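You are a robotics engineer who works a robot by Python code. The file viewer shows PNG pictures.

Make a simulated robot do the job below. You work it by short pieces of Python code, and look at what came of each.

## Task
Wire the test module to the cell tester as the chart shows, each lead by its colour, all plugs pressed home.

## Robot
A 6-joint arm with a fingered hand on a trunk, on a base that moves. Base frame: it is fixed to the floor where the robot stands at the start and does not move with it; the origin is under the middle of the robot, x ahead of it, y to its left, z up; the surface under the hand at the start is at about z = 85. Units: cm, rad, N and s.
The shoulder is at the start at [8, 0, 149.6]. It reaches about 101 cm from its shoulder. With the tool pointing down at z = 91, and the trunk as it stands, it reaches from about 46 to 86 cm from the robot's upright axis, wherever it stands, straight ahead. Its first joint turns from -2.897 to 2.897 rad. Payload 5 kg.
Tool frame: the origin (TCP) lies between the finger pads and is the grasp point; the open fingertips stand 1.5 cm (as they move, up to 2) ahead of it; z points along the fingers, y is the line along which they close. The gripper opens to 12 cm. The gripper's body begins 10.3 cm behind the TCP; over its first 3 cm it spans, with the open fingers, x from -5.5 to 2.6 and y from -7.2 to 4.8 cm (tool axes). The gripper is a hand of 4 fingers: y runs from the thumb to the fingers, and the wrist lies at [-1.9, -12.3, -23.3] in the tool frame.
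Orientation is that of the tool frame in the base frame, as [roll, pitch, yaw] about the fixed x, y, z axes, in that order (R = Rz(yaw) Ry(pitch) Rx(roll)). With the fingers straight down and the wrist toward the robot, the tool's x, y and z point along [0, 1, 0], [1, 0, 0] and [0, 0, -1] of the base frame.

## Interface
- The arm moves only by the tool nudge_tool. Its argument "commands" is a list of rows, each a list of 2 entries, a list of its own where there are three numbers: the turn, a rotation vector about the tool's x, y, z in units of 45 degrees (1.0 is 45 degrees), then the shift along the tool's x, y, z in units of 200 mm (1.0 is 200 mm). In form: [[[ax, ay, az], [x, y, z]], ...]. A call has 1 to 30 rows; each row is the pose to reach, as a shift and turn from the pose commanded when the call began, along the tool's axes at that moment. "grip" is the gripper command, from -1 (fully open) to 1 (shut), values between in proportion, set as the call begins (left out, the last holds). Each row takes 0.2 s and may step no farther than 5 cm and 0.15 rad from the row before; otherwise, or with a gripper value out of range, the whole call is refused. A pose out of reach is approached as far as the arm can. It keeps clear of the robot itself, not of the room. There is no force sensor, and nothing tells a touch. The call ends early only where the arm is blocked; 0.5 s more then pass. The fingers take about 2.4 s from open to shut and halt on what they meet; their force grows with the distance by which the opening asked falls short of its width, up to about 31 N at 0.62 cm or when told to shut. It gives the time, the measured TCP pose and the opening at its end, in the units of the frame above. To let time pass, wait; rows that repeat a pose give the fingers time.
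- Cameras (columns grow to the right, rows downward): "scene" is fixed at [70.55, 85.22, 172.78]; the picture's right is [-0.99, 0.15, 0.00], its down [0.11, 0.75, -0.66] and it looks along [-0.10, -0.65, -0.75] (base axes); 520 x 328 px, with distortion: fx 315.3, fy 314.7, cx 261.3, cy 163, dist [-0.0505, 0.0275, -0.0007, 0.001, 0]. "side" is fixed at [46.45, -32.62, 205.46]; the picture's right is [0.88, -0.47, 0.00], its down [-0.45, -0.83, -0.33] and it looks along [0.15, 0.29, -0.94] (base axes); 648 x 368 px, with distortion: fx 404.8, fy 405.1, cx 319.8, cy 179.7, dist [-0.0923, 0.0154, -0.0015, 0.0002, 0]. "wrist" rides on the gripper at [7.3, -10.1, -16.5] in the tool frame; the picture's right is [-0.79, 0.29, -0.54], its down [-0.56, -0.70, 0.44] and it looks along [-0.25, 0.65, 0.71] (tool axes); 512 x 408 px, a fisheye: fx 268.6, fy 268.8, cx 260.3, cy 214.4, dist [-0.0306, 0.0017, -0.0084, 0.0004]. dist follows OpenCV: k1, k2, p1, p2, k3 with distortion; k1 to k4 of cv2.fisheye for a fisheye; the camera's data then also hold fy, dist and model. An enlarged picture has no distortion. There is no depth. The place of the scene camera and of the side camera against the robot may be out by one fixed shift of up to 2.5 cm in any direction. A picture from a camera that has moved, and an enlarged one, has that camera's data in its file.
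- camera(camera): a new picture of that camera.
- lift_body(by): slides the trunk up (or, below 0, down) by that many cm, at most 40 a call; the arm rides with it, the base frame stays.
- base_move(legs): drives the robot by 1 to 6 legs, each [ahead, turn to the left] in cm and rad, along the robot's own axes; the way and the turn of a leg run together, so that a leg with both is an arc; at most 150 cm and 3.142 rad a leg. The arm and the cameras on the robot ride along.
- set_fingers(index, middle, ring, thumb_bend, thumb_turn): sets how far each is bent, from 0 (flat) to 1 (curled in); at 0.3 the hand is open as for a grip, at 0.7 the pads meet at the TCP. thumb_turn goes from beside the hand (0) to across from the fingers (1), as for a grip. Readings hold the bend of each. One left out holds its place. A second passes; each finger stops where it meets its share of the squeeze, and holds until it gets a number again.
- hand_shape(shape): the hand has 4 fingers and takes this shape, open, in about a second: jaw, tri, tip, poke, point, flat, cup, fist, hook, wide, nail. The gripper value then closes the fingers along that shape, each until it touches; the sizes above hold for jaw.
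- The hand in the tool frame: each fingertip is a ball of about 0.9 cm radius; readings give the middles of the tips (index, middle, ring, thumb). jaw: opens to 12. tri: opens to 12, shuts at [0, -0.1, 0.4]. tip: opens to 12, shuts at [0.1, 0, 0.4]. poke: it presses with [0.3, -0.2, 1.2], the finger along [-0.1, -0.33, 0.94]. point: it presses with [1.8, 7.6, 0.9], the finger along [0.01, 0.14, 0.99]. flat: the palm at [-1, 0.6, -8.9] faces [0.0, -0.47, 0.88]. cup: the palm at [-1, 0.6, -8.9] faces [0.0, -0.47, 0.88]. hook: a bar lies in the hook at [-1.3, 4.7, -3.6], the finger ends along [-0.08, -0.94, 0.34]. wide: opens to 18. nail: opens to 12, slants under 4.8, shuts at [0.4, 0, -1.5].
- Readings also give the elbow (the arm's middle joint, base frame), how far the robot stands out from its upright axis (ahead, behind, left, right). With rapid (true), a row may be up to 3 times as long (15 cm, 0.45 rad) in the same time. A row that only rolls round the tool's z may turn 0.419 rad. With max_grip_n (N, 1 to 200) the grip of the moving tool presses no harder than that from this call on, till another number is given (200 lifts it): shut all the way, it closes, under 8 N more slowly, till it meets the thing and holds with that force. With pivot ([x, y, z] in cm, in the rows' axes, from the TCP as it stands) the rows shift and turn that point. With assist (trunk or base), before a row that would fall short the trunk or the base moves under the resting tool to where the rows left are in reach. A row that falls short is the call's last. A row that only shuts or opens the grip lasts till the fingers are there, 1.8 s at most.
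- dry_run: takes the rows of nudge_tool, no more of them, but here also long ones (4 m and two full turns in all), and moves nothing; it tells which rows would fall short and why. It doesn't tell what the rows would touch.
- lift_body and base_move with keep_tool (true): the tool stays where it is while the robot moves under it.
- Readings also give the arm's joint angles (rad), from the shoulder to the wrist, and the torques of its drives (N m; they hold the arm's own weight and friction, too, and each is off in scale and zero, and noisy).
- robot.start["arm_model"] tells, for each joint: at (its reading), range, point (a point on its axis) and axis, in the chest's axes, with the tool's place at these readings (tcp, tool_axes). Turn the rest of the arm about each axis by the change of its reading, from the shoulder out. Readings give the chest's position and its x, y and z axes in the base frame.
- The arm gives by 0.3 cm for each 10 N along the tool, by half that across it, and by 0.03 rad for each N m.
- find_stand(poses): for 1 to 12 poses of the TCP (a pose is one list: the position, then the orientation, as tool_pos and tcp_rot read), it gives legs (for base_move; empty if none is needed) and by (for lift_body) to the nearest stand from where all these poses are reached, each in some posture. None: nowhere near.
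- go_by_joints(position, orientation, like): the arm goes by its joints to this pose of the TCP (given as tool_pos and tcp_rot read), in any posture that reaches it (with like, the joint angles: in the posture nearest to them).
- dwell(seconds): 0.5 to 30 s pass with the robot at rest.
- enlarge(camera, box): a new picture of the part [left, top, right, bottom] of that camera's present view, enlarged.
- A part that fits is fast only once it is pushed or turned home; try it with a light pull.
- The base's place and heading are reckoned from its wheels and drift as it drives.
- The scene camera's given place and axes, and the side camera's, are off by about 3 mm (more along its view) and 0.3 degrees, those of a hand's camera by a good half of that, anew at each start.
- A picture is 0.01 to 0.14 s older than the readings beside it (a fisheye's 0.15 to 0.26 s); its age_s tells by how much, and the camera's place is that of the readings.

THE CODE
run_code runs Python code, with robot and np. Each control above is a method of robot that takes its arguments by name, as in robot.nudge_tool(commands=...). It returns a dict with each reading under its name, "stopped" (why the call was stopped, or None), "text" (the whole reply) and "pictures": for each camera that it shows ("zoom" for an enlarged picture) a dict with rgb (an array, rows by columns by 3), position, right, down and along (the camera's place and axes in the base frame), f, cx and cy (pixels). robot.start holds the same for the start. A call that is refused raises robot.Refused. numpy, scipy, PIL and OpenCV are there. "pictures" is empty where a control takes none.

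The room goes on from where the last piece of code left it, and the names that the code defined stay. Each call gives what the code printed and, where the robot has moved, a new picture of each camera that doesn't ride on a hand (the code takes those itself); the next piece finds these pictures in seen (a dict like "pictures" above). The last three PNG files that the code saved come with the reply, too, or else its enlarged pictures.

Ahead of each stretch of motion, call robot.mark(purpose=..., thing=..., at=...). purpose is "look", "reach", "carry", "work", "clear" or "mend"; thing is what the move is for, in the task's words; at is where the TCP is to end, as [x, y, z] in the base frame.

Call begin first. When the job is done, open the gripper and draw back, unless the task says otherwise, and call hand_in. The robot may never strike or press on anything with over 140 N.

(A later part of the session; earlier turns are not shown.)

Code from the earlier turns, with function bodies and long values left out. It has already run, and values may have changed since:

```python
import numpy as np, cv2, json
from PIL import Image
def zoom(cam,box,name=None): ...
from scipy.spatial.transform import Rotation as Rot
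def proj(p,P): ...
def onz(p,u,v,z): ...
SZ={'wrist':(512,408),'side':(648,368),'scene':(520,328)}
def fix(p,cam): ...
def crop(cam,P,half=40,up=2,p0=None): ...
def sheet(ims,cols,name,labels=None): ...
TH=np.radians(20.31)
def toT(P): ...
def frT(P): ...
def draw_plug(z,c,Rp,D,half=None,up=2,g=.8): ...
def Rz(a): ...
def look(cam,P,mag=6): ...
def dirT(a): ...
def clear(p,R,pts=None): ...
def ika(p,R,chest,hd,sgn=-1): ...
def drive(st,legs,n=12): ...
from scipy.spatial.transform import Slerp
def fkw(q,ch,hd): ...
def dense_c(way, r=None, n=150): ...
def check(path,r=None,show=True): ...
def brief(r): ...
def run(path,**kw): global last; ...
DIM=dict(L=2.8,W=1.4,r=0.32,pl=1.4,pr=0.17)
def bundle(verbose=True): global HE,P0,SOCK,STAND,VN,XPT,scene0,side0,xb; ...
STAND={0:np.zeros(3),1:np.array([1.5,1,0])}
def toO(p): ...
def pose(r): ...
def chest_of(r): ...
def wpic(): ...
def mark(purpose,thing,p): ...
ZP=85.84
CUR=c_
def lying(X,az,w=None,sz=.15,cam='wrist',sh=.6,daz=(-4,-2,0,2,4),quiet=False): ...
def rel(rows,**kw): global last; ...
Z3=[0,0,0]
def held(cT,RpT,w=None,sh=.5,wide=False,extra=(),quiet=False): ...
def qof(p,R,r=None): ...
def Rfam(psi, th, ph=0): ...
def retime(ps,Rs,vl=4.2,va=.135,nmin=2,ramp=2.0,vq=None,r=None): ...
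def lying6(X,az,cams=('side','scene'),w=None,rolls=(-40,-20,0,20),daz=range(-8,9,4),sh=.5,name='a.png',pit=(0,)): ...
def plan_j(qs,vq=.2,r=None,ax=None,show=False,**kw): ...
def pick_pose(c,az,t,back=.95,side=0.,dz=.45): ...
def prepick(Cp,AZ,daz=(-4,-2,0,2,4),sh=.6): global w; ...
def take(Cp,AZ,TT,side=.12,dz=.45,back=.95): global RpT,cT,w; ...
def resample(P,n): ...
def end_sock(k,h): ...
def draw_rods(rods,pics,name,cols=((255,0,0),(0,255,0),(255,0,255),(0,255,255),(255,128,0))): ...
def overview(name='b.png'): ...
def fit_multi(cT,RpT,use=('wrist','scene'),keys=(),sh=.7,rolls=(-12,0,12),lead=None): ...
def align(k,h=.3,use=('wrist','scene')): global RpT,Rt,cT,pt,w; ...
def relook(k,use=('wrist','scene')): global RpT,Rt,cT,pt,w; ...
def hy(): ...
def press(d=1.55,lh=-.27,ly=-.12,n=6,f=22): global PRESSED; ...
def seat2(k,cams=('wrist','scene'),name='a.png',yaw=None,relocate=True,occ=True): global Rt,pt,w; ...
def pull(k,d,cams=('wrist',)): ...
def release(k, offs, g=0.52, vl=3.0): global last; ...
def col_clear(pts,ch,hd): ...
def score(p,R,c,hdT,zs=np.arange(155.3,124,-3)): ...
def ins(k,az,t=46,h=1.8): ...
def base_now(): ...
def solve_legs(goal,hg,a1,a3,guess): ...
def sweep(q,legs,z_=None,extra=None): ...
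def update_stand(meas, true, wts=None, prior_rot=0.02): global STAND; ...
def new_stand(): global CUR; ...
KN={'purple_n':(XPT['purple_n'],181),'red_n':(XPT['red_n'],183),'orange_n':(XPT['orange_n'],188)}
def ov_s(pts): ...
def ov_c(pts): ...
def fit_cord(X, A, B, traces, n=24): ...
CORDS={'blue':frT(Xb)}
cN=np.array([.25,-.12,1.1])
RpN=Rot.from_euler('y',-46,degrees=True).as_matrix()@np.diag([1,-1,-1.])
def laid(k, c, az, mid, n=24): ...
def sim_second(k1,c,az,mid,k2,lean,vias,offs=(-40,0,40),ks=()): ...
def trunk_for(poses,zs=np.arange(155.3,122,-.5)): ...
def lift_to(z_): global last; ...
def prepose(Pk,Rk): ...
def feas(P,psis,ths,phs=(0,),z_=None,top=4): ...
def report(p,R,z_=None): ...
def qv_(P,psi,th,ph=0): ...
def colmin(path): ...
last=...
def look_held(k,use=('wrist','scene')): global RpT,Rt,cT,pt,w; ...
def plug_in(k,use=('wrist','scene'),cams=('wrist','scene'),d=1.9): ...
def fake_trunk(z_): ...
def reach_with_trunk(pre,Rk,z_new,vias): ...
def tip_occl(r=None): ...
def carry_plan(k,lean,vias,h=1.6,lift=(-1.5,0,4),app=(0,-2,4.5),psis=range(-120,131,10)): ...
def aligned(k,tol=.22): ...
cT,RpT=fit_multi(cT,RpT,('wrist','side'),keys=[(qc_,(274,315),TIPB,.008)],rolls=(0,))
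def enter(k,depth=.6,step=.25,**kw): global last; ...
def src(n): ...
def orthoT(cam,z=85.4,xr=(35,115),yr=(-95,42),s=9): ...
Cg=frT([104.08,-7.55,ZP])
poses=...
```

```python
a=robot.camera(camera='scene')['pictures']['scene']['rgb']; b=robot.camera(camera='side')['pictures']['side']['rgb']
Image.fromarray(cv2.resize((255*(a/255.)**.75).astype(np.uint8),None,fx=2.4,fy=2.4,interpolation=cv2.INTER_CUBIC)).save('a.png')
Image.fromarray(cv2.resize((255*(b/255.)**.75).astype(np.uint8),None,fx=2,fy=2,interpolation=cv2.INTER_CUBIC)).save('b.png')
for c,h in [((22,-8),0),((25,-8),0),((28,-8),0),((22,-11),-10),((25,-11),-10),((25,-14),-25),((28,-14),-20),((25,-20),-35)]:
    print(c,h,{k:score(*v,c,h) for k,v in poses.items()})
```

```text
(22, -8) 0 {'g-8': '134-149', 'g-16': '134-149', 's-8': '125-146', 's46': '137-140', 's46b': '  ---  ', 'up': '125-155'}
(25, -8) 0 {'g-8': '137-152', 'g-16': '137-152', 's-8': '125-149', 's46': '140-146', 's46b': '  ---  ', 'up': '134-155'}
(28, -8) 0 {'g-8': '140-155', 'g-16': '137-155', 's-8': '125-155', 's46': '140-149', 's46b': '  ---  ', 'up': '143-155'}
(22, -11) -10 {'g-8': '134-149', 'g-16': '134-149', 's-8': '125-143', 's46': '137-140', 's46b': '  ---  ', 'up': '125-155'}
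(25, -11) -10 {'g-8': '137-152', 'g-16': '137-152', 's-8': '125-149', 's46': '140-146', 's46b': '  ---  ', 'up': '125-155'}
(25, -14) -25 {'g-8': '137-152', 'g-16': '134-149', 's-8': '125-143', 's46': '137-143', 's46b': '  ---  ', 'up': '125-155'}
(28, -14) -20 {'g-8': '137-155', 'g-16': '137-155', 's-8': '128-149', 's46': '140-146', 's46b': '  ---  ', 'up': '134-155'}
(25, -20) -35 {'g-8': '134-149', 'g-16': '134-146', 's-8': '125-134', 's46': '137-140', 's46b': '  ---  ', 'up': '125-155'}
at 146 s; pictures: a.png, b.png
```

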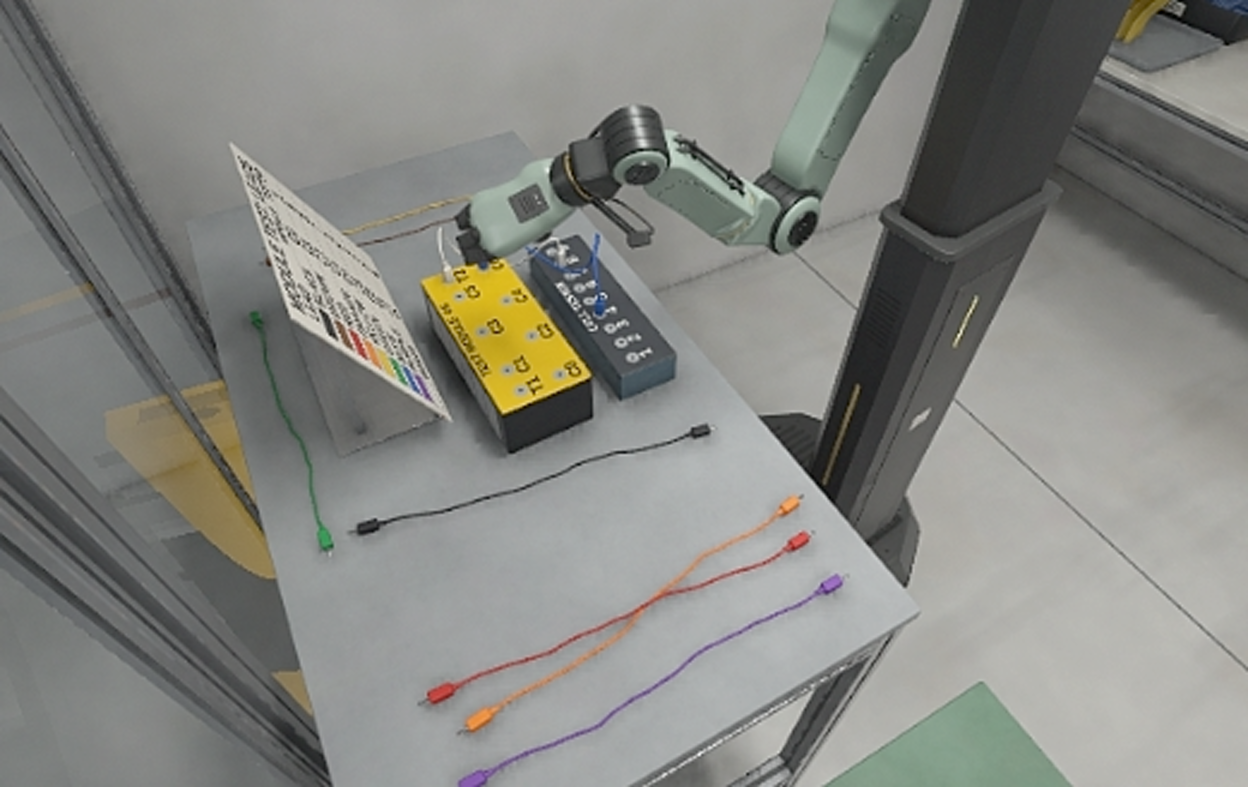

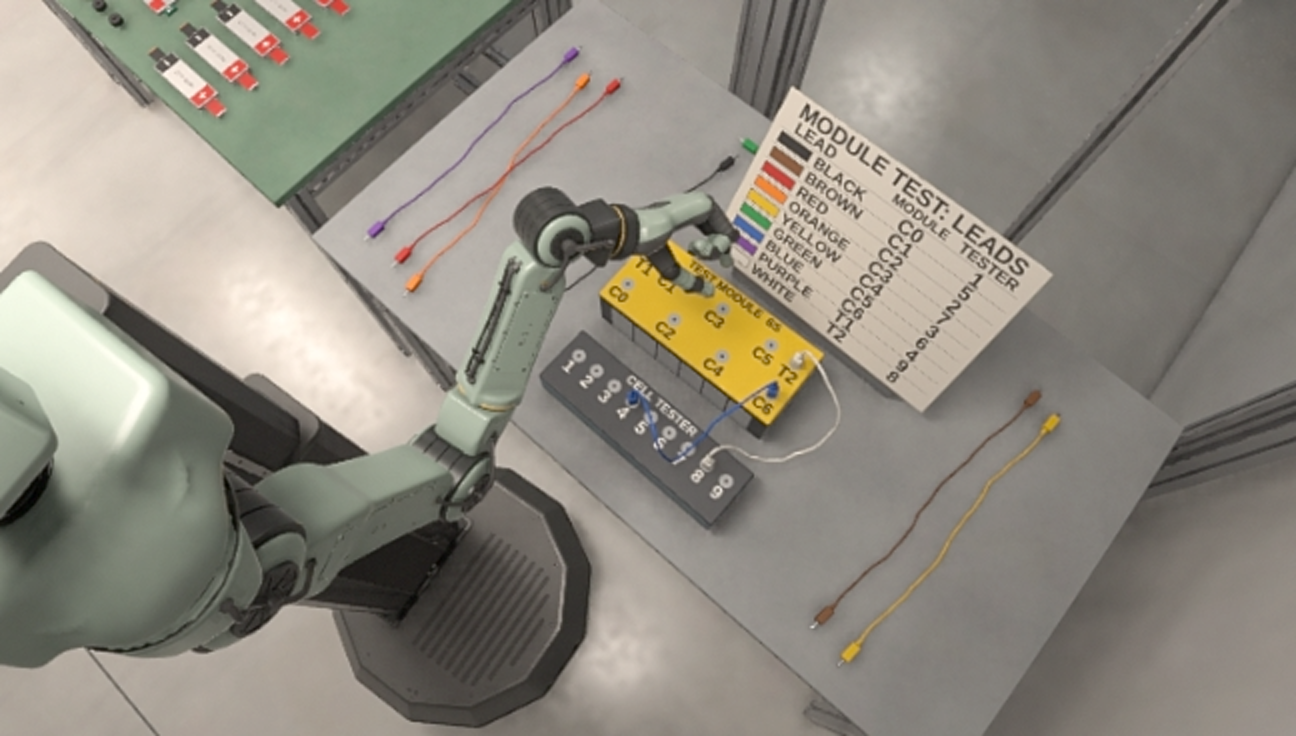

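```python
import copy
# add the white cord (traced roughly) for clearance checks
a=fix(zoom('side',[270,135,420,265]),'side'); b=fix(zoom('scene',[165,70,295,175]),'scene')
OVS,OVC=a,b
tw=[(ov_s([(417,113),(440,124),(462,152),(475,185),(468,215),(445,243),(415,262),(380,271),(345,266),(320,256),(300,254)]),OVS),(ov_c([(647,95),(645,82),(652,77)]),OVC)]
A_=end_sock('8',0)[0]; B_=end_sock('T2',0)[0]
X0=np.array([A_,A_+[.5,-1,3],(58,-46,99),(65,-51,101),(73,-48,103),B_+[0,-2,3],B_])
Xw=fit_cord(X0,A_,B_,[(z,u) for u,z in tw]); print(Xw[::2].round(1))
CORDS['white']=frT(resample(Xw,60)[0])
draw_rods([Xw,toT(CORDS['blue'])],[OVS,OVC],'a.png')
st=base_now(); p_,R_=pose(last)
def fake_base(st,q=None,z_=None,tool=None):
    # a reading as it would be with the base at st (table frame), arm at q or tool kept
    z_=z_ or chest_of(last)[0][2]; c=frT([st[0],st[1],z_]); h=st[2]+TH
    p,R=tool if tool is not None else fkw(q,c,h)
    r=dict(last); ho=h-STAND[CUR][2]; r['chest position']=list(toO(c)); r['chest axes']=Rz(ho).T.tolist(); r['tool_pos']=list(toO(p)); r['tcp_rot']=list(Rot.from_matrix(Rz(-STAND[CUR][2])@R).as_euler('xyz')); return r
for d in (0,20,40,58):
    r1=fake_base(st+[0,0,np.radians(d)],tool=(p_,R_)); q,m,pts=ika(p_,R_,*chest_of(r1)); print(d,q.round(2),round(m,2),round(col_clear(pts,*chest_of(r1)),1),clear(p_,R_,pts),toT(pts[2]).round(1))
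keep=last; last=r1; sweep(q,[(14,np.radians(28))]); st2=drive(base_now(),[(14,np.radians(28))])[-1]; r2=fake_base(st2,q); last=keep
print(st2,toT(pose(r2)[0]))
last=r2
for k,v in poses.items(): print(k,report(*v))
last=keep
```

```text
[[ 54.8 -38.3  94.9]
 [ 56.1 -38.7  98.1]
 [ 57.1 -41.7 100. ]
 [ 58.2 -44.7 101.8]
 [ 59.4 -46.5 104.6]
 [ 60.4 -47.4 108. ]
 [ 62.4 -47.9 110.5]
 [ 65.6 -47.9 110. ]
 [ 68.1 -47.5 107.5]
 [ 70.3 -46.1 105. ]
 [ 72.  -43.4 103.6]
 [ 73.4 -40.4 101.8]
 [ 74.  -38.7  98.7]]
0 [-1.6   0.33  0.    2.01 -0.59 -1.5  -0.52] 0.51 6.9 {'table': 24.2, 'mod': 14.5, 'tes': 21.0, 'chart': 17.0, 'arm': 16.1} [ 29.  -15.5 106.7]
20 [-1.24  0.27  0.    2.09 -0.58 -1.52 -0.55] 0.47 8.6 {'table': 24.2, 'mod': 14.5, 'tes': 21.0, 'chart': 17.0, 'arm': 15.2} [ 29.6 -15.1 105.8]
40 [-0.85  0.22  0.    2.17 -0.55 -1.53 -0.58] 0.4 9.8 {'table': 24.2, 'mod': 14.5, 'tes': 21.0, 'chart': 17.0, 'arm': 14.5} [ 30.  -14.1 105.2]
58 [-0.49  0.19  0.    2.21 -0.51 -1.53 -0.62] 0.35 10.4 {'table': 24.2, 'mod': 14.5, 'tes': 21.0, 'chart': 17.0, 'arm': 14.1} [ 30.2 -12.8 104.8]
sweep {'table': 24.2, 'mod': 14.5, 'tes': 21.7, 'chart': 11.4, 'arm': 10.0, 'wall': 63.3, 'legs': 18.5, 'blue': 16.9, 'white': 18.1}
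[ 24.999 -12.636   0.056] [ 84.218   2.863 109.815]
g-8 q [-0.03  0.56  0.    1.08 -0.17 -1.    0.05] m 0.62 col 15.3 {'table': 1.1, 'mod': 16.2, 'tes': 34.0, 'chart': 3.9, 'arm': 4.2}{'blue': 36.2, 'white': 33.2}
g-16 q [-0.08  0.57  0.    1.05 -0.34 -1.    0.1 ] m 0.59 col 15.3 {'table': 1.0, 'mod': 16.3, 'tes': 34.0, 'chart': 7.0, 'arm': 7.4}{'blue': 38.6, 'white': 35.7}
s-8 q [-0.33  0.67  0.    0.87 -0.38 -0.99  0.42] m 0.41 col 16.0 {'table': 1.1, 'mod': 24.1, 'tes': 38.8, 'chart': 22.4, 'arm': 13.5}{'blue': 47.9, 'white': 49.3}
s46 q [-0.01  0.61  0.    0.73  0.95 -0.75 -0.22] m 0.27 col 15.8 {'table': 0.7, 'mod': 10.6, 'tes': 30.0, 'chart': 3.0, 'arm': 2.9}{'blue': 34.0, 'white': 30.5}
s46b q [ 0.03  0.76  0.    0.43  1.11 -0.89 -0.56] m -0.03 col 17.3 {'table': 0.7, 'mod': 12.9, 'tes': 32.5, 'chart': 1.9, 'arm': 0.7}{'blue': 34.0, 'white': 30.1}
up q [-0.08  1.03  0.    1.48  0.51 -1.8   0.35] m 0.20 col 19.2 {'table': 46.5, 'mod': 47.0, 'tes': 61.1, 'chart': 28.5, 'arm': 21.1}{'blue': 61.6, 'white': 59.7}
at 146 s; pictures: a.png
```

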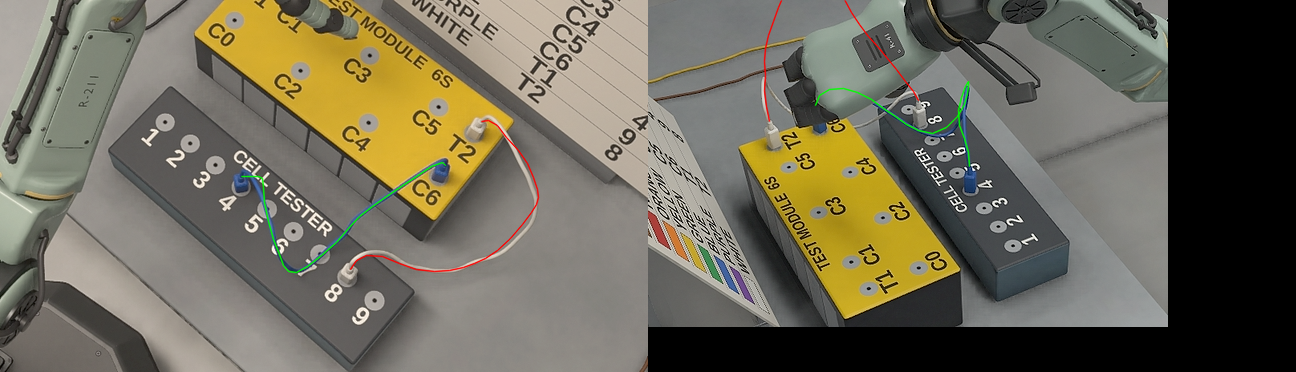

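```python
del CORDS['white']
mark('reach','green lead',pose(r2)[0])
last=robot.base_move(legs=[[0,float(np.radians(58))]],keep_tool=True); brief(last); print(base_now())
if not last['stopped']:
    last=robot.base_move(legs=[[14,float(np.radians(28))]]); brief(last); print(base_now())
overview()
```

```text
t 154.7 T [ 71.33 -22.15 109.9 ] gap 2.85 tips [0.13, 2.33, 0.57] [0.0, -2.39, 0.4] q [-0.487, 0.194, 0.0, 2.215, -0.511, -1.531, -0.62] stopped None
[11.382 -9.925 -0.402]
t 156.8 T [ 83.39   6.07 109.94] gap 2.85 tips [0.13, 2.33, 0.57] [0.0, -2.39, 0.4] q [-0.489, 0.194, 0.0, 2.215, -0.513, -1.532, -0.62] stopped None
[ 25.081 -12.199   0.102]
at 157 s; pictures: scene, side, b.png
```

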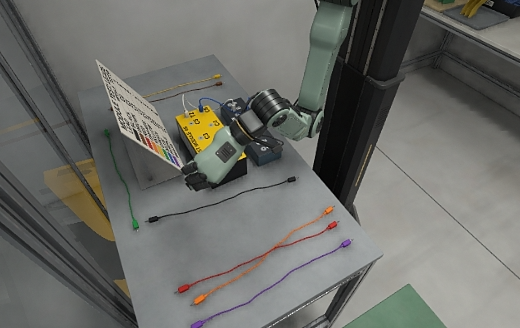

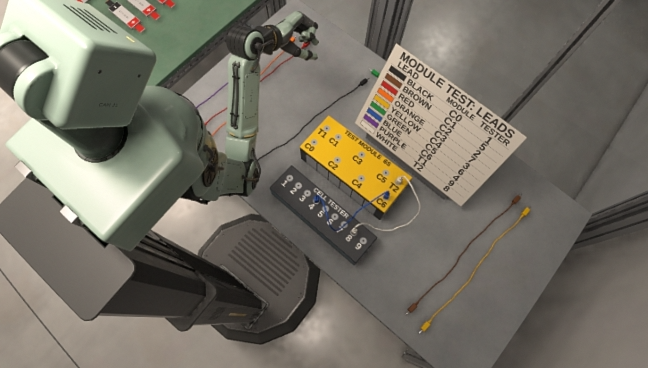

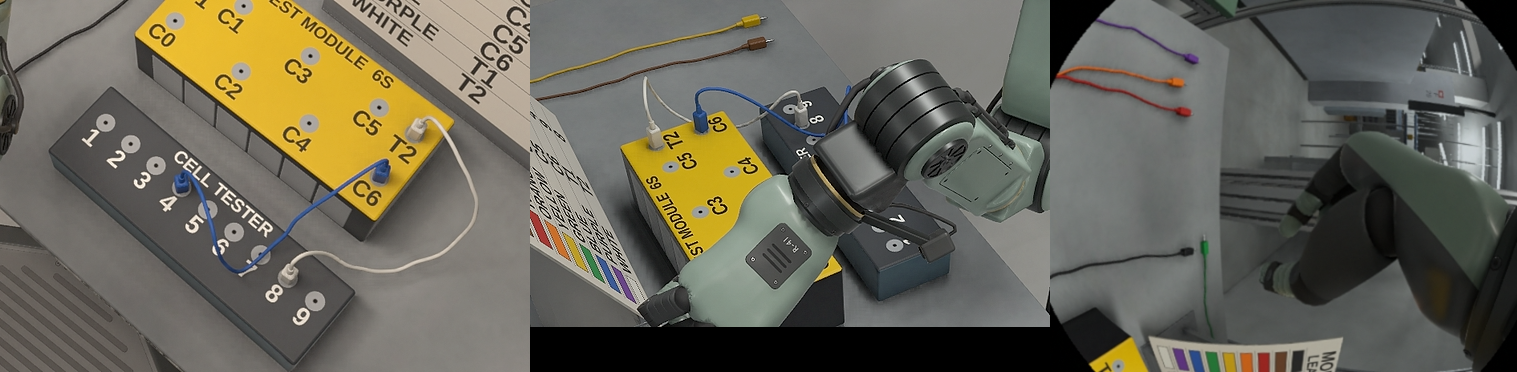

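```python
new_stand(); w=wpic()
print({k:(toT(v[0]).round(2),round(v[1],1)) if isinstance(v,tuple) else toT(v).round(2) for k,v in KN.items()})
print({k:toT(v).round(2) for k,v in XPT.items()})
im=(255*(w['rgb']/255.)**.7).astype(np.uint8); im=cv2.resize(im,None,fx=2,fy=2,interpolation=cv2.INTER_CUBIC)
for k,v in XPT.items():
    u=proj(w,v)[0]; cv2.circle(im,(int(u[0]*2),int(u[1]*2)),3,(0,255,255),1)
Image.fromarray(im).save('a.png')
OVS=fix(zoom('side',[270,135,420,265]),'side'); OVC=fix(zoom('scene',[165,70,295,175]),'scene')
tw=[(ov_s([(440,124),(462,152),(475,185),(468,215),(445,243),(415,262),(380,271),(345,266),(320,256),(300,254)]),OVS),(ov_c([(647,95),(645,82),(652,95),(665,108),(690,122),(725,126),(755,116),(778,100),(795,91)]),OVC)]
X0=np.array([A_,A_+[.5,-1,1.5],(58,-43,92),(66,-50,88),(73,-50,94),(75,-44,101),B_+[0,-1,2],B_])
Xw=fit_cord(X0,A_,B_,[(z,u) for u,z in tw]); print(Xw[::2].round(1))
CORDS['white']=frT(resample(Xw,60)[0])
draw_rods([Xw,toT(CORDS['blue'])],[OVS,OVC],'b.png')
```

```text
{'purple_n': (array([49.59, 29.38, 85.84]), 181), 'red_n': (array([49.42, 22.35, 85.84]), 183), 'orange_n': (array([47.11, 17.25, 85.84]), 188), 'white_n': (array([46.32,  5.57, 85.84]), 181.5), 'black_n': (array([50.94,  0.6 , 85.84]), 172)}
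{'T1': array([ 73.23, -11.69,  94.78]), 'C1': array([ 73.35, -16.18,  94.78]), 'C0': array([ 67.23, -11.86,  94.78]), 'C2': array([ 67.51, -20.87,  94.78]), 'C3': array([ 73.63, -25.18,  94.78]), 'C4': array([ 67.77, -29.84,  94.78]), 'C5': array([ 73.9 , -34.18,  94.78]), 'T2': array([ 74.04, -38.68,  94.78]), 'C6': array([ 68.05, -38.85,  94.78]), '1': array([ 54.77, -13.06,  90.98]), '2': array([ 54.77, -16.66,  90.98]), '3': array([ 54.78, -20.26,  90.98]), '4': array([ 54.78, -23.86,  90.98]), '5': array([ 54.78, -27.45,  90.98]), '6': array([ 54.79, -31.05,  90.98]), '7': array([ 54.79, -34.65,  90.98]), '8': array([ 54.79, -38.25,  90.98]), '9': array([ 54.79, -41.85,  90.98]), 'blue_n': array([ 49.55, -60.91,  85.84]), 'brown_n': array([ 50.19, -64.57,  85.84]), 'yellow_n': array([ 48.56, -70.76,  85.84]), 'red_n': array([49.42, 22.35, 85.84]), 'orange_n': array([47.11, 17.25, 85.84]), 'purple_n': array([49.59, 29.38, 85.84]), 'red_f': array([97.48, 18.83, 85.84]), 'orange_f': array([94.7 , 23.67, 85.84]), 'green_l': array([104.08,  -7.55,  85.84])}
[[ 54.8 -38.3  94.9]
 [ 57.1 -38.9  95.7]
 [ 58.9 -41.1  93. ]
 [ 60.5 -43.4  90.3]
 [ 63.1 -45.6  88.6]
 [ 66.2 -47.4  88.8]
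 [ 68.9 -48.2  90.9]
 [ 70.8 -48.1  93.9]
 [ 71.5 -47.6  97.3]
 [ 71.7 -46.5 100.7]
 [ 72.4 -43.9 102.8]
 [ 73.5 -40.6 101.9]
 [ 74.  -38.7  98.7]]
at 157 s; pictures: a.png, b.png
```

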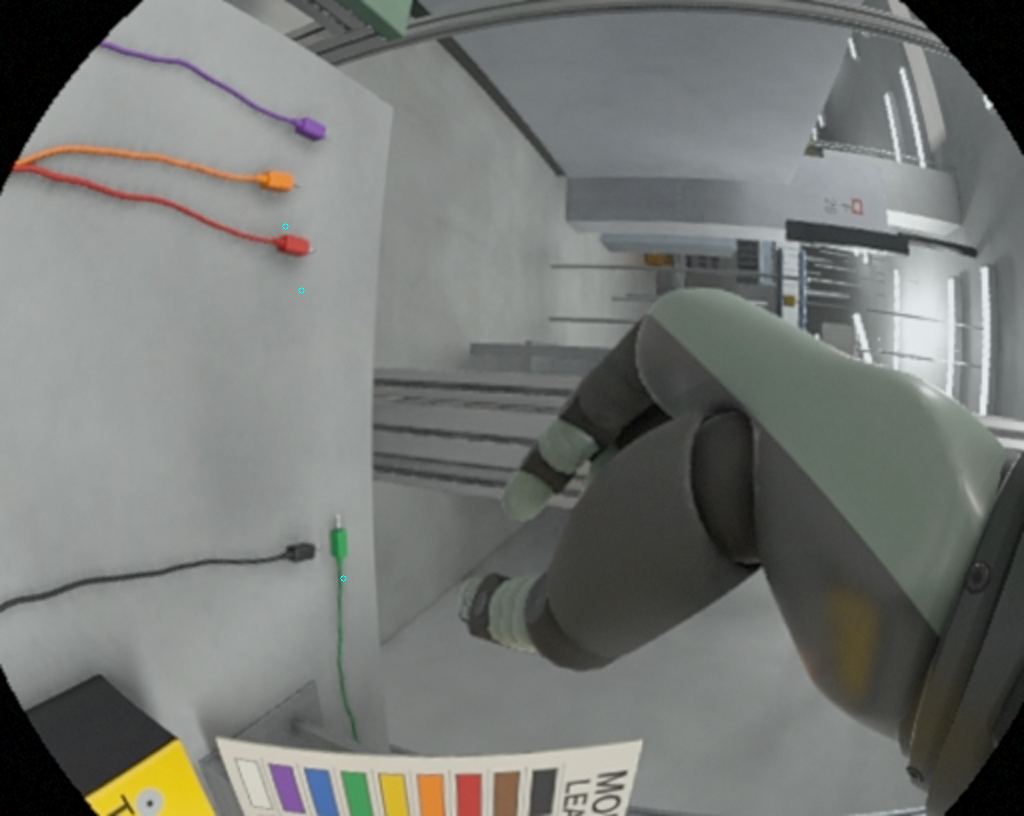

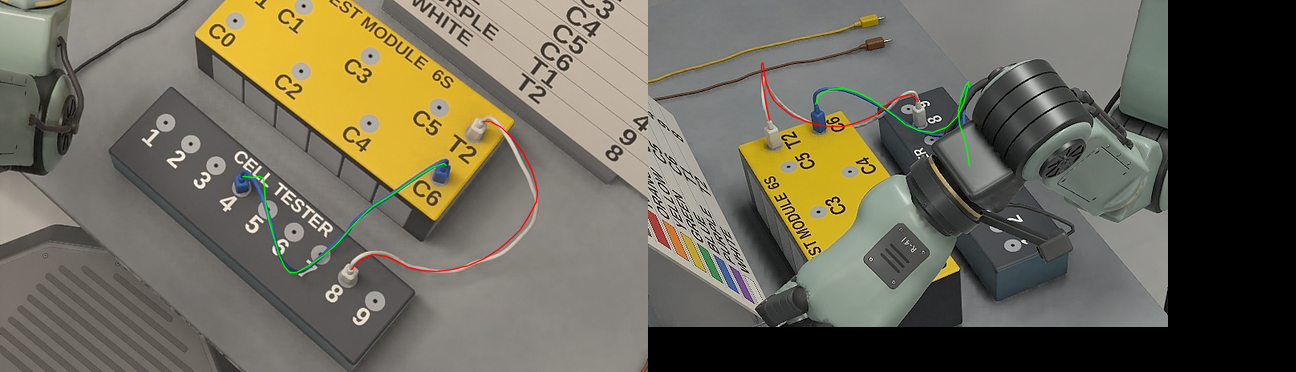

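```python
XPT['purple_f']=frT([97.8,29.8,ZP]); XPT['black_f']=frT([98.6,-6.8,ZP])
clk={'orange_f':(278,181),'red_f':(293,245),'green_l':(339,544),'black_f':(301,551),'purple_f':(311,129),'T1':(150,803)}
meas=[onz(w,(u-.5)/2,(v-.5)/2,XPT[k][2]) for k,(u,v) in clk.items()]
update_stand(meas,[XPT[k] for k in clk],prior_rot=.05)
w=wpic(); M=[];ims=[]
for k,az in (('orange_f',10),('red_f',-2),('green_l',92),('black_f',-10)):
    c,a,im=lying(XPT[k],az,w,sz=.05); M.append(c); ims.append(im)
sheet(ims,4,'a.png')
update_stand(M,[XPT[k] for k in ('orange_f','red_f','green_l','black_f')],prior_rot=.01); print(base_now(),toT(pose(last)[0]))
```

```text
stand 3 [ 0.723  1.    -0.026] resid [ 0.06  0.11 -0.09  0.04  0.   -0.   -0.09  0.19  0.09 -0.35  0.02  0.01] dz [0. 0. 0. 0. 0. 0.]
lying T [94.76 23.66 85.79] az 7.4 rms 0.41 score 0.91
lying T [97.59 18.83 85.75] az -0.5 rms 0.52 score 0.92
lying T [104.13  -7.57  85.8 ] az 92.3 rms 0.59 score 0.91
lying T [98.68 -6.8  85.75] az -9.1 rms 0.55 score 0.87
stand 3 [ 0.674  0.926 -0.026] resid [-0.02 -0.01  0.02  0.01 -0.01 -0.01  0.01  0.01] dz [-0.04 -0.08 -0.04 -0.09]
[ 25.286 -12.852   0.063] [ 84.267   3.112 109.94 ]
at 157 s; pictures: a.png
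```

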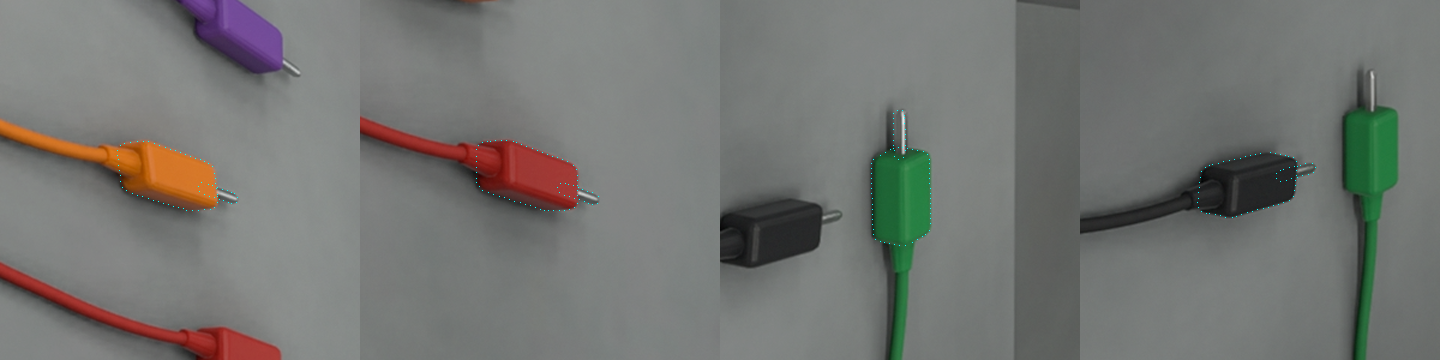

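```python
Cp,AZ=XPT['green_l'].copy(),92.3
Pk,Rk=pick_pose(Cp,AZ,-9,dz=.75,back=.8,side=.05); pre=Pk-Rk[:,2]*2.6
path=plan_j([qof(Pk+frT([-2,3,9]),Rfam(6,-16)),qof(pre,Rk)],show=True); print(colmin(path),report(Pk,Rk))
for yy,xx,az in ((11,103,92),(13,103,92),(13,102.5,88),(15,103,85),(12,102,85)): print(xx,yy,az,report(*pick_pose(frT([xx,yy,ZP]),az,46,dz=.42,back=.7)))
```

```text
rows 11 joint margin 0.38 at 0 max dq 0.13 {'table': 3.7, 'mod': 18.2, 'tes': 31.9, 'chart': 4.6, 'arm': 5.0} q end [-0.03  0.55  0.    1.17 -0.18 -1.08  0.04]
   [ 85.    3.  109.7]  z [ 0.43 -0.55 -0.71]
   [ 93.3   1.  105.9]  z [ 0.24 -0.47 -0.85]
   [100.9  -3.5  99. ]  z [ 0.08 -0.33 -0.94]
   [104.   -7.6  90. ]  z [ 0.01 -0.17 -0.99]
   [104.1  -8.   89.2]  z [ 0.01 -0.16 -0.99]
10.6 q [-0.03  0.55  0.    1.09 -0.18 -1.    0.04] m 0.63 col 15.2 {'table': 1.1, 'mod': 16.2, 'tes': 34.0, 'chart': 4.1, 'arm': 4.3}{'blue': 36.3, 'white': 33.3}
103 11 92 q [-0.01  0.59  0.    0.75  0.94 -0.75 -0.2 ] m 0.29 col 15.7 {'table': 0.7, 'mod': 10.6, 'tes': 30.0, 'chart': 3.0, 'arm': 2.9}{'blue': 34.0, 'white': 30.5}
103 13 92 q [-0.04  0.6   0.    0.74  0.94 -0.72 -0.18] m 0.28 col 15.7 {'table': 0.7, 'mod': 10.8, 'tes': 30.2, 'chart': 4.9, 'arm': 4.7}{'blue': 35.6, 'white': 32.3}
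102.5 13 88 q [-0.06  0.53  0.    0.86  0.84 -0.69 -0.03] m 0.40 col 15.0 {'table': 0.7, 'mod': 9.5, 'tes': 28.7, 'chart': 5.7, 'arm': 4.2}{'blue': 35.3, 'white': 32.2}
103 15 85 q [-0.11  0.53  0.    0.86  0.77 -0.62  0.08] m 0.41 col 14.9 {'table': 0.7, 'mod': 10.1, 'tes': 28.8, 'chart': 8.4, 'arm': 5.0}{'blue': 36.2, 'white': 34.5}
102 12 85 q [-0.06  0.48  0.    0.95  0.77 -0.68  0.07] m 0.49 col 14.4 {'table': 0.7, 'mod': 8.2, 'tes': 27.3, 'chart': 5.4, 'arm': 3.7}{'blue': 33.9, 'white': 31.4}
at 157 s; pictures: none, as the robot has not moved
```

```python
mark('reach','green lead',Pk)
run(path,grip=.61,max_grip_n=8)
Cp,AZ=prepick(Cp,AZ)
cb,ab,_=lying(XPT['black_f'],-9,w,sz=.1)
```

```text
t 159.6 T [104.11  -7.97  89.03] gap 2.25 tips [0.08, 2.11, 0.54] [-0.03, -2.16, 0.34] q [-0.031, 0.548, 0.0, 1.168, -0.178, -1.079, 0.035] stopped None
  err [-0.03 -0.02 -0.13] [ 0.002  0.    -0.001]
lying T [104.28  -7.44  85.64] az 90.4 rms 0.62 score 0.86
lying T [98.72 -6.68 85.56] az -8.5 rms 0.45 score 0.82
at 160 s; pictures: scene, side, a.png
```

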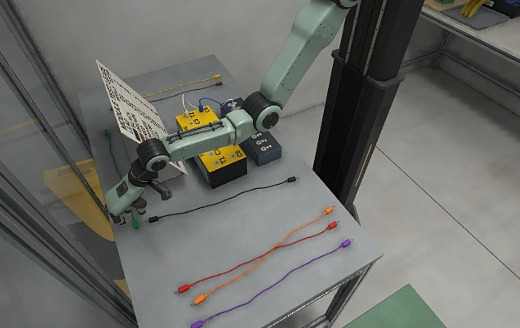

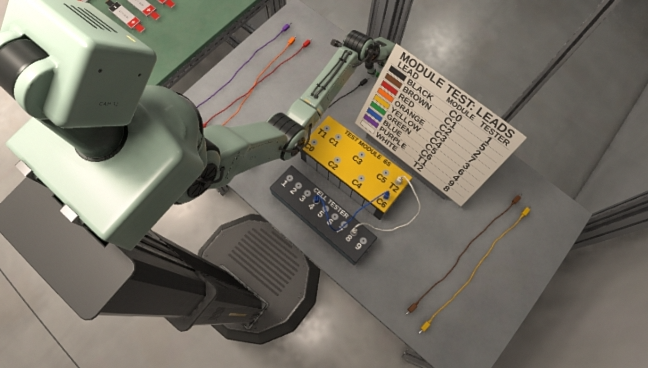

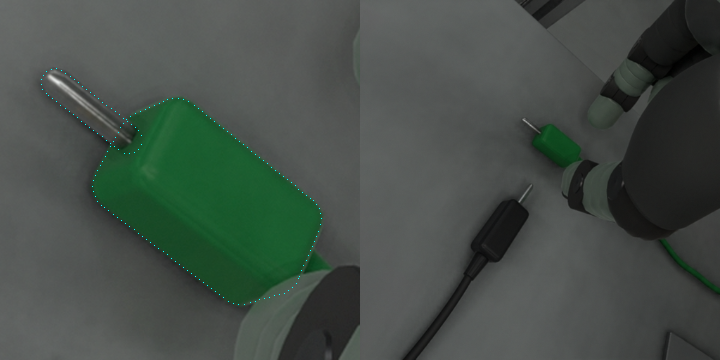

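```python
take(Cp,91.5,-9,side=.03,dz=.75,back=.8)
```

```text
t 160.7 T [104.35  -8.26  86.59] gap 2.24 tips [0.08, 2.11, 0.54] [-0.03, -2.16, 0.34] q [-0.028, 0.557, 0.0, 1.079, -0.19, -0.998, 0.059] stopped None
  err [ 0.02 -0.01  0.2 ] [ 0.002 -0.001  0.006]
t 161.8 T [104.38  -8.29  86.57] gap 1.1 tips [0.21, 1.37, 0.56] [0.01, -1.5, 0.31] q [-0.028, 0.557, 0.0, 1.08, -0.192, -0.997, 0.061] stopped None
held c [ 0.87 -0.05  0.86] pitch -7.3 yaw -3.5 roll 0.1 rms 0.80 score 0.87
at 162 s; pictures: scene, side, a.png
```

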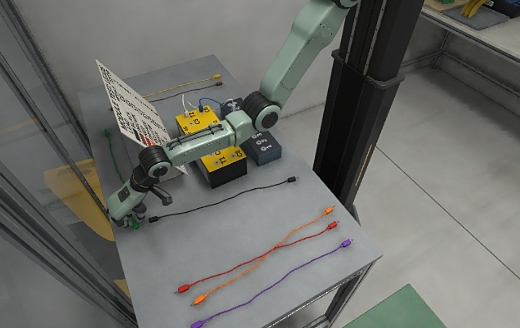

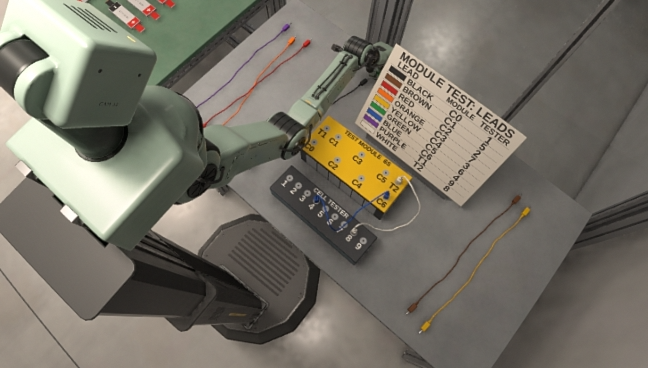

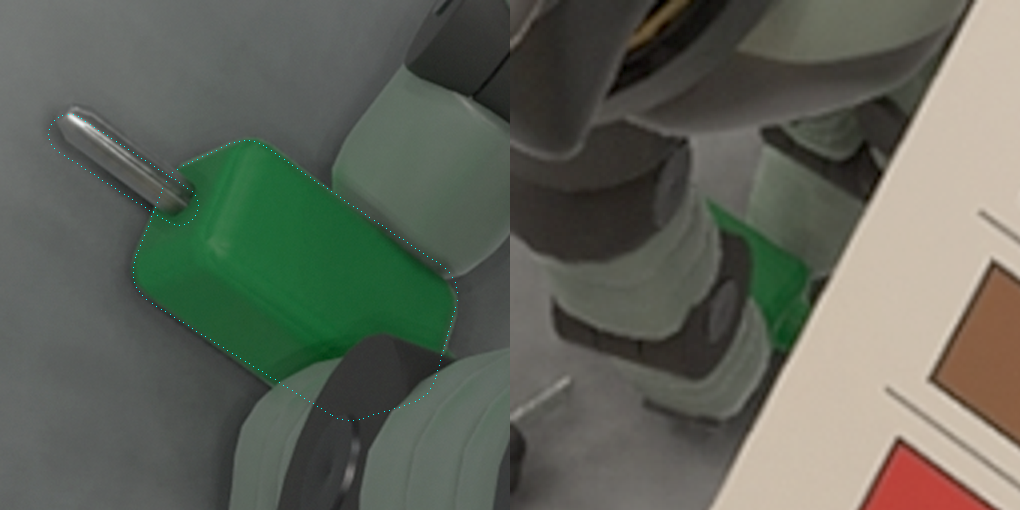

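```python
p_,R_=pose(last); R1=Rz(np.radians(-5))@R_; p1=p_+frT([-1.1,21.8,.0])
path=retime(*dense_c([(p_+frT([.1,2,.9]),R_),(p1+frT([.3,-3,.9]),R1),(p1,R1)]),vl=3.,ramp=2.5); check(path)
mark('carry','green lead out from behind the chart',p1); run(path)
p_,R_=pose(last); Cp=p_+R_@cT; AZ=np.degrees(np.arctan2(*toT(R_@RpT[:,0])[[1,0]])); print(toT(Cp),AZ)
w=wpic(); cT,RpT,im=held(cT,RpT,w); q=crop('scene',p_,64,4); sheet([im,(255*(q['rgb'][:510,:510]/255.)**.7).astype(np.uint8)],2,'a.png')
```

```text
rows 10 joint margin 0.67 at 9 max dq 0.08 {'table': 1.1, 'mod': 16.5, 'tes': 34.3, 'chart': 4.7, 'arm': 5.0} q end [-0.39  0.76  0.    0.71 -0.51 -0.99  0.64]
t 164.1 T [103.33  13.59  86.73] gap 0.95 tips [0.16, 1.28, 0.52] [0.01, -1.5, 0.31] q [-0.393, 0.77, 0.0, 0.691, -0.504, -0.991, 0.637] stopped None
  err [0.05 0.07 0.16] [-0.005  0.005  0.003]
[103.316  14.311  85.741] 90.29813018703317
held c [ 0.9  -0.11  0.89] pitch -10.4 yaw -4.1 roll 5.9 rms 0.51 score 0.81
at 164 s; pictures: scene, side, a.png
```

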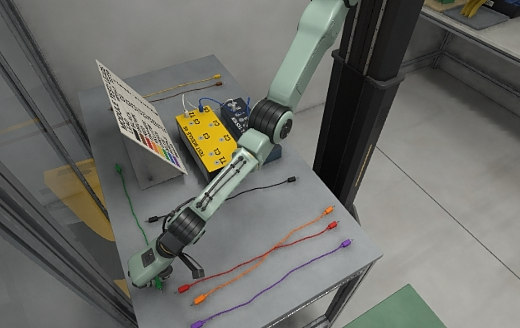

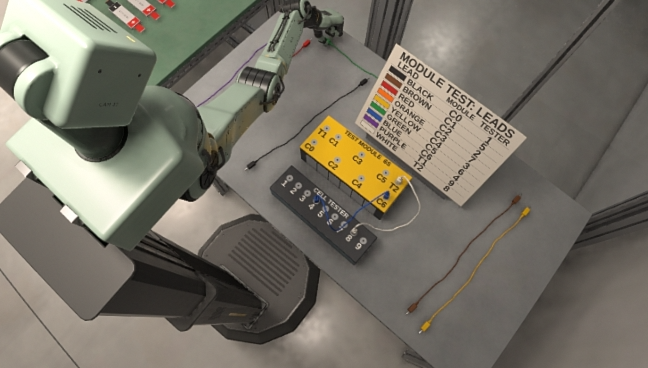

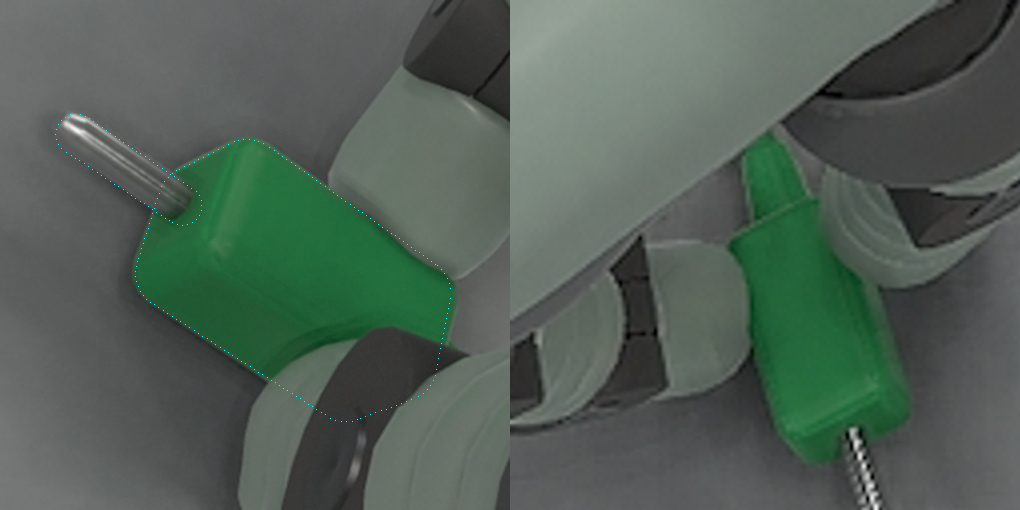

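```python
p_,R_=pose(last); Cp=p_+R_@cT; Cp[2]=ZP; AZ=90.
Pk,Rk=pick_pose(Cp,AZ,46,dz=.42,back=.7,side=.1); pre=Pk-Rk[:,2]*1.0+[0,0,.5]
Rm=Slerp([0,1],Rot.from_matrix([R_,Rk]))(.35).as_matrix()
path=retime(*dense_c([(p_+[0,0,.8],Rm),(pre,Rk)]),vq=.2); check(path)
mark('reach','green plug, slanted grip',Pk); run([(p_,R_)]*3+path,grip=.54,max_grip_n=8)
Cp,AZ=prepick(Cp,AZ,daz=range(-8,9,2))
```

```text
rows 10 joint margin 0.71 at 0 max dq 0.19 {'table': 1.4, 'mod': 11.3, 'tes': 30.5, 'chart': 5.9, 'arm': 5.5} q end [-0.06  0.58  0.    0.82  0.86 -0.72 -0.07]
t 168.2 T [103.42  12.86  87.05] gap 2.63 tips [0.13, 2.21, 0.47] [0.04, -2.35, 0.3] q [-0.061, 0.572, 0.0, 0.813, 0.869, -0.7, -0.073] stopped None
  err [ 0.06 -0.06 -0.4 ] [ 0.006 -0.005 -0.006]
lying T [103.4   14.19  85.66] az 92.6 rms 0.71 score 0.84
at 168 s; pictures: scene, side, a.png
```

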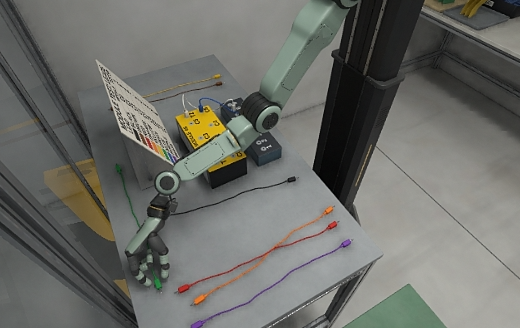

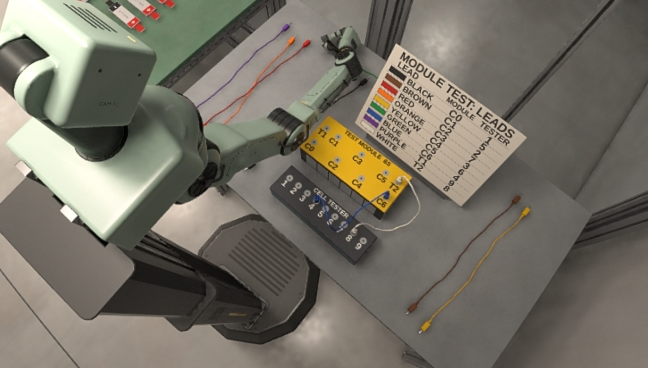

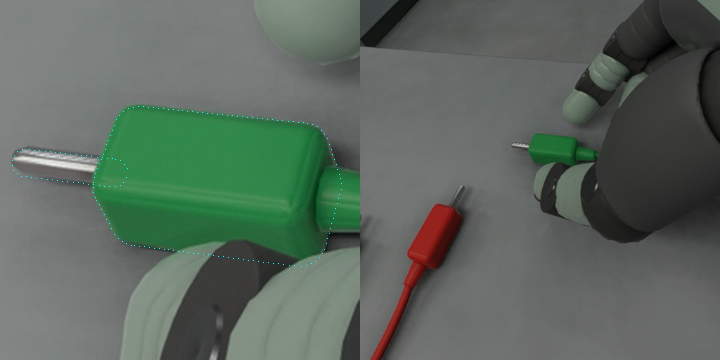

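```python
c2,a2,im=lying(Cp,AZ,w,sz=1.)
x=lying6(frT([103.4,14.2,ZP]),92,cams=('scene',),rolls=(-10,0,10),daz=(-4,0,4),name=None)
zc=look('scene',Cp); p_,R_=pose(last)
q=crop('scene',p_,64,4); m=draw_plug(q,x[:3],Rot.from_euler('ZYX',x[3:6]).as_matrix(),DIM,up=1,g=.7)
for i in (0,3):
    C=p_+R_@np.array(last['fingertips'][i]); u=proj(q,C)[0]; cv2.circle(m,(int(u[0]),int(u[1])),int(.9*q['f']/np.linalg.norm(C-q['position'])),(255,255,0),1)
sheet([cv2.resize(im,(512,512)),m],2,'a.png')
```

```text
lying T [103.62  14.39  85.3 ] az 93.0 rms 0.64 score 0.83
  T [103.35  14.32  85.94] az 93.0 pitch -5.9 roll -3.0 rms 0.48 sc 0.92
  T [103.36  14.3   85.92] az 93.0 pitch -5.0 roll -3.0 rms 0.57 sc 0.91
  T [103.36  14.31  85.94] az 93.2 pitch -5.2 roll -4.2 rms 0.58 sc 0.91
at 168 s; pictures: a.png
```

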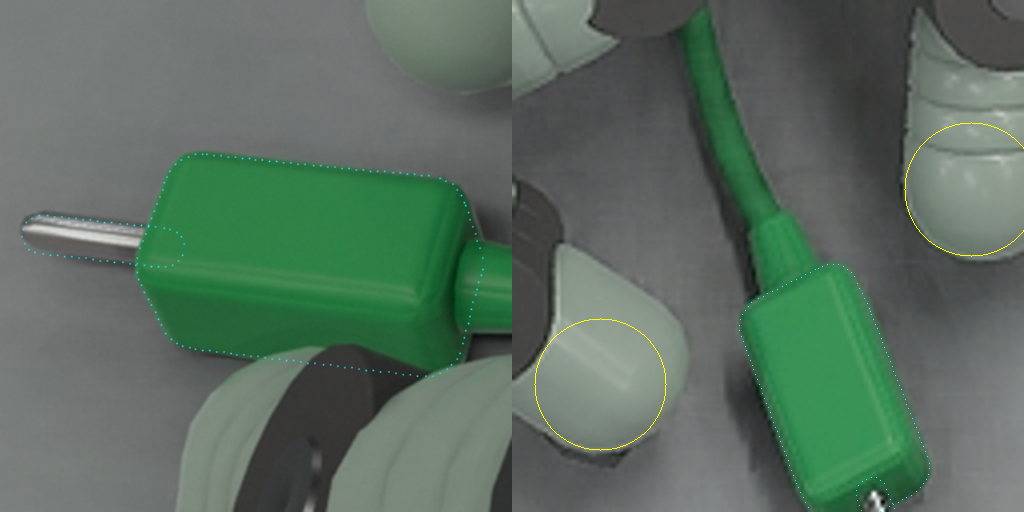

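```python
Cp=frT([103.43,14.25,85.57]); take(Cp,92.5,46,side=.08,dz=.42,back=.7)
```

```text
t 169.1 T [103.54  13.44  86.35] gap 2.66 tips [0.13, 2.21, 0.47] [0.08, -2.39, 0.27] q [-0.061, 0.641, 0.0, 0.672, 0.942, -0.7, -0.188] stopped None
  err [-0.   -0.12  0.36] [-0.006  0.005 -0.003]
t 169.8 T [103.51  13.45  86.3 ] gap 1.05 tips [0.2, 1.4, 0.66] [0.16, -1.78, 0.41] q [-0.061, 0.639, 0.0, 0.674, 0.941, -0.702, -0.188] stopped None
held c [ 0.01 -0.01  1.05] pitch 47.5 yaw -0.3 roll 0.6 rms 0.61 score 0.76
at 170 s; pictures: scene, side, a.png
```

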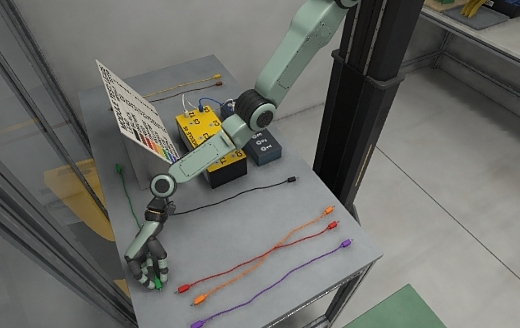

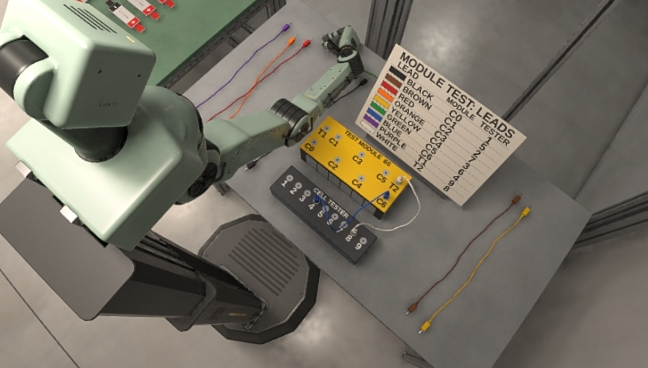

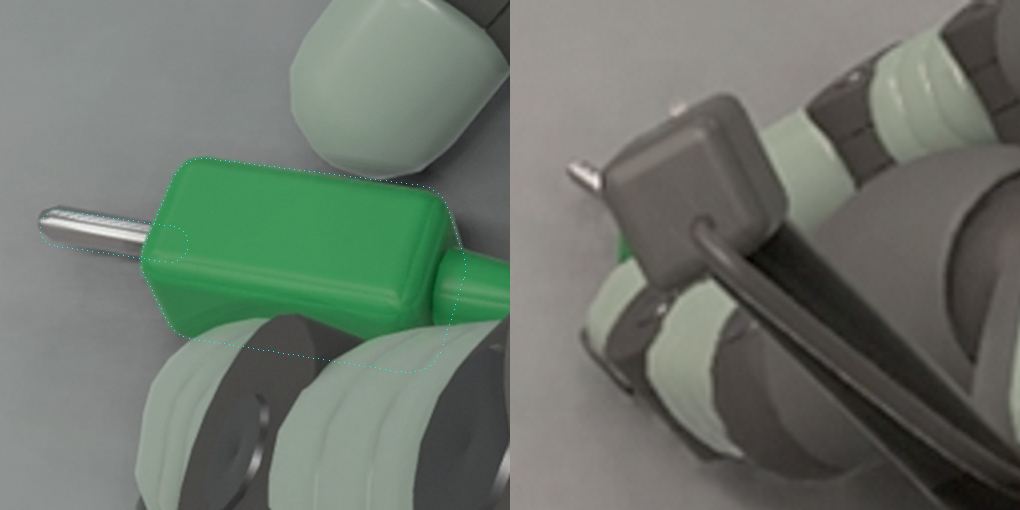

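```python
r_=robot.camera(camera='wrist'); print(r_['text'][:700])
w=wpic(); cT2,RpT2,im=held(cT,RpT,w); p_,R_=pose(last); q=crop('scene',p_,64,4); sheet([im,(255*(q['rgb'][:510,:510]/255.)**.7).astype(np.uint8)],2,'a.png')
print(cN,RpN)
```

```text
taken
held c [ 0.01 -0.01  1.06] pitch 47.7 yaw -0.1 roll 0.7 rms 0.61 score 0.77
[ 0.25 -0.12  1.1 ] [[ 0.695  0.     0.719]
 [ 0.    -1.     0.   ]
 [ 0.719  0.    -0.695]]
at 170 s; pictures: a.png
```

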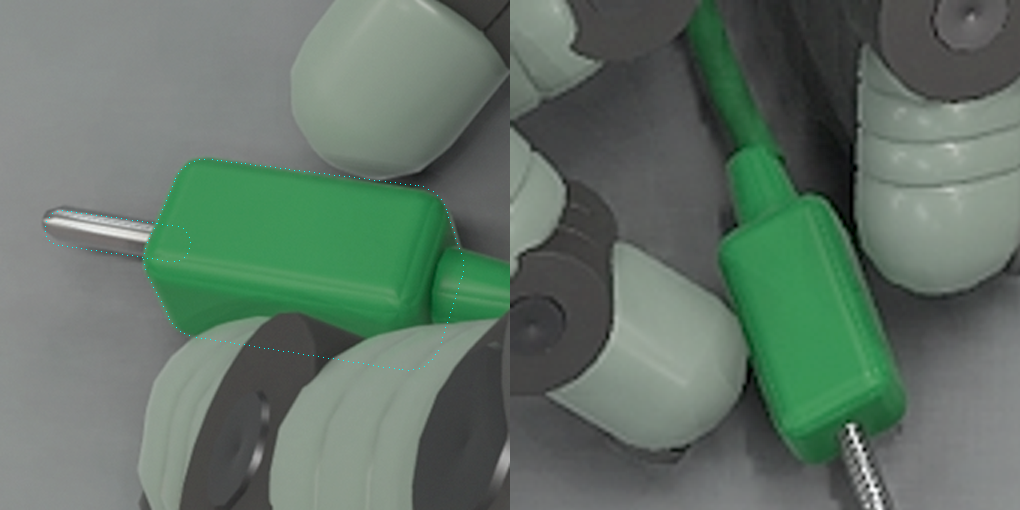

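```python
p_,R_=pose(last); Cp=p_+R_@cT2; print(toT(Cp))
d=np.array([0,0,-.36])+dirT(92.5)*-.1
mark('mend','green plug, pinch lower',p_+d)
rel([(Z3,Z3),(Z3,R_.T@d*.5),(Z3,R_.T@d)],grip=.66,max_grip_n=8)
w=wpic(); p_,R_=pose(last); c3,R3,im=held(R_.T@(Cp-p_),RpT2,w); q=crop('scene',p_,64,4); sheet([im,(255*(q['rgb'][:510,:510]/255.)**.7).astype(np.uint8)],2,'a.png')
```

```text
[103.464  14.216  85.567]
t 171.7 T [103.66  13.45  86.19] gap 2.16 tips [0.35, 1.2, 0.29] [0.32, -1.76, 0.11] q [-0.059, 0.649, 0.0, 0.646, 0.97, -0.691, -0.222] stopped None
  tq [0.4, 20.21, -0.81, 6.8, 0.08, 0.45, -0.3]
held c [ 0.01 -0.19  1.16] pitch 48.4 yaw 1.8 roll 1.1 rms 0.60 score 0.76
at 172 s; pictures: scene, side, a.png
```

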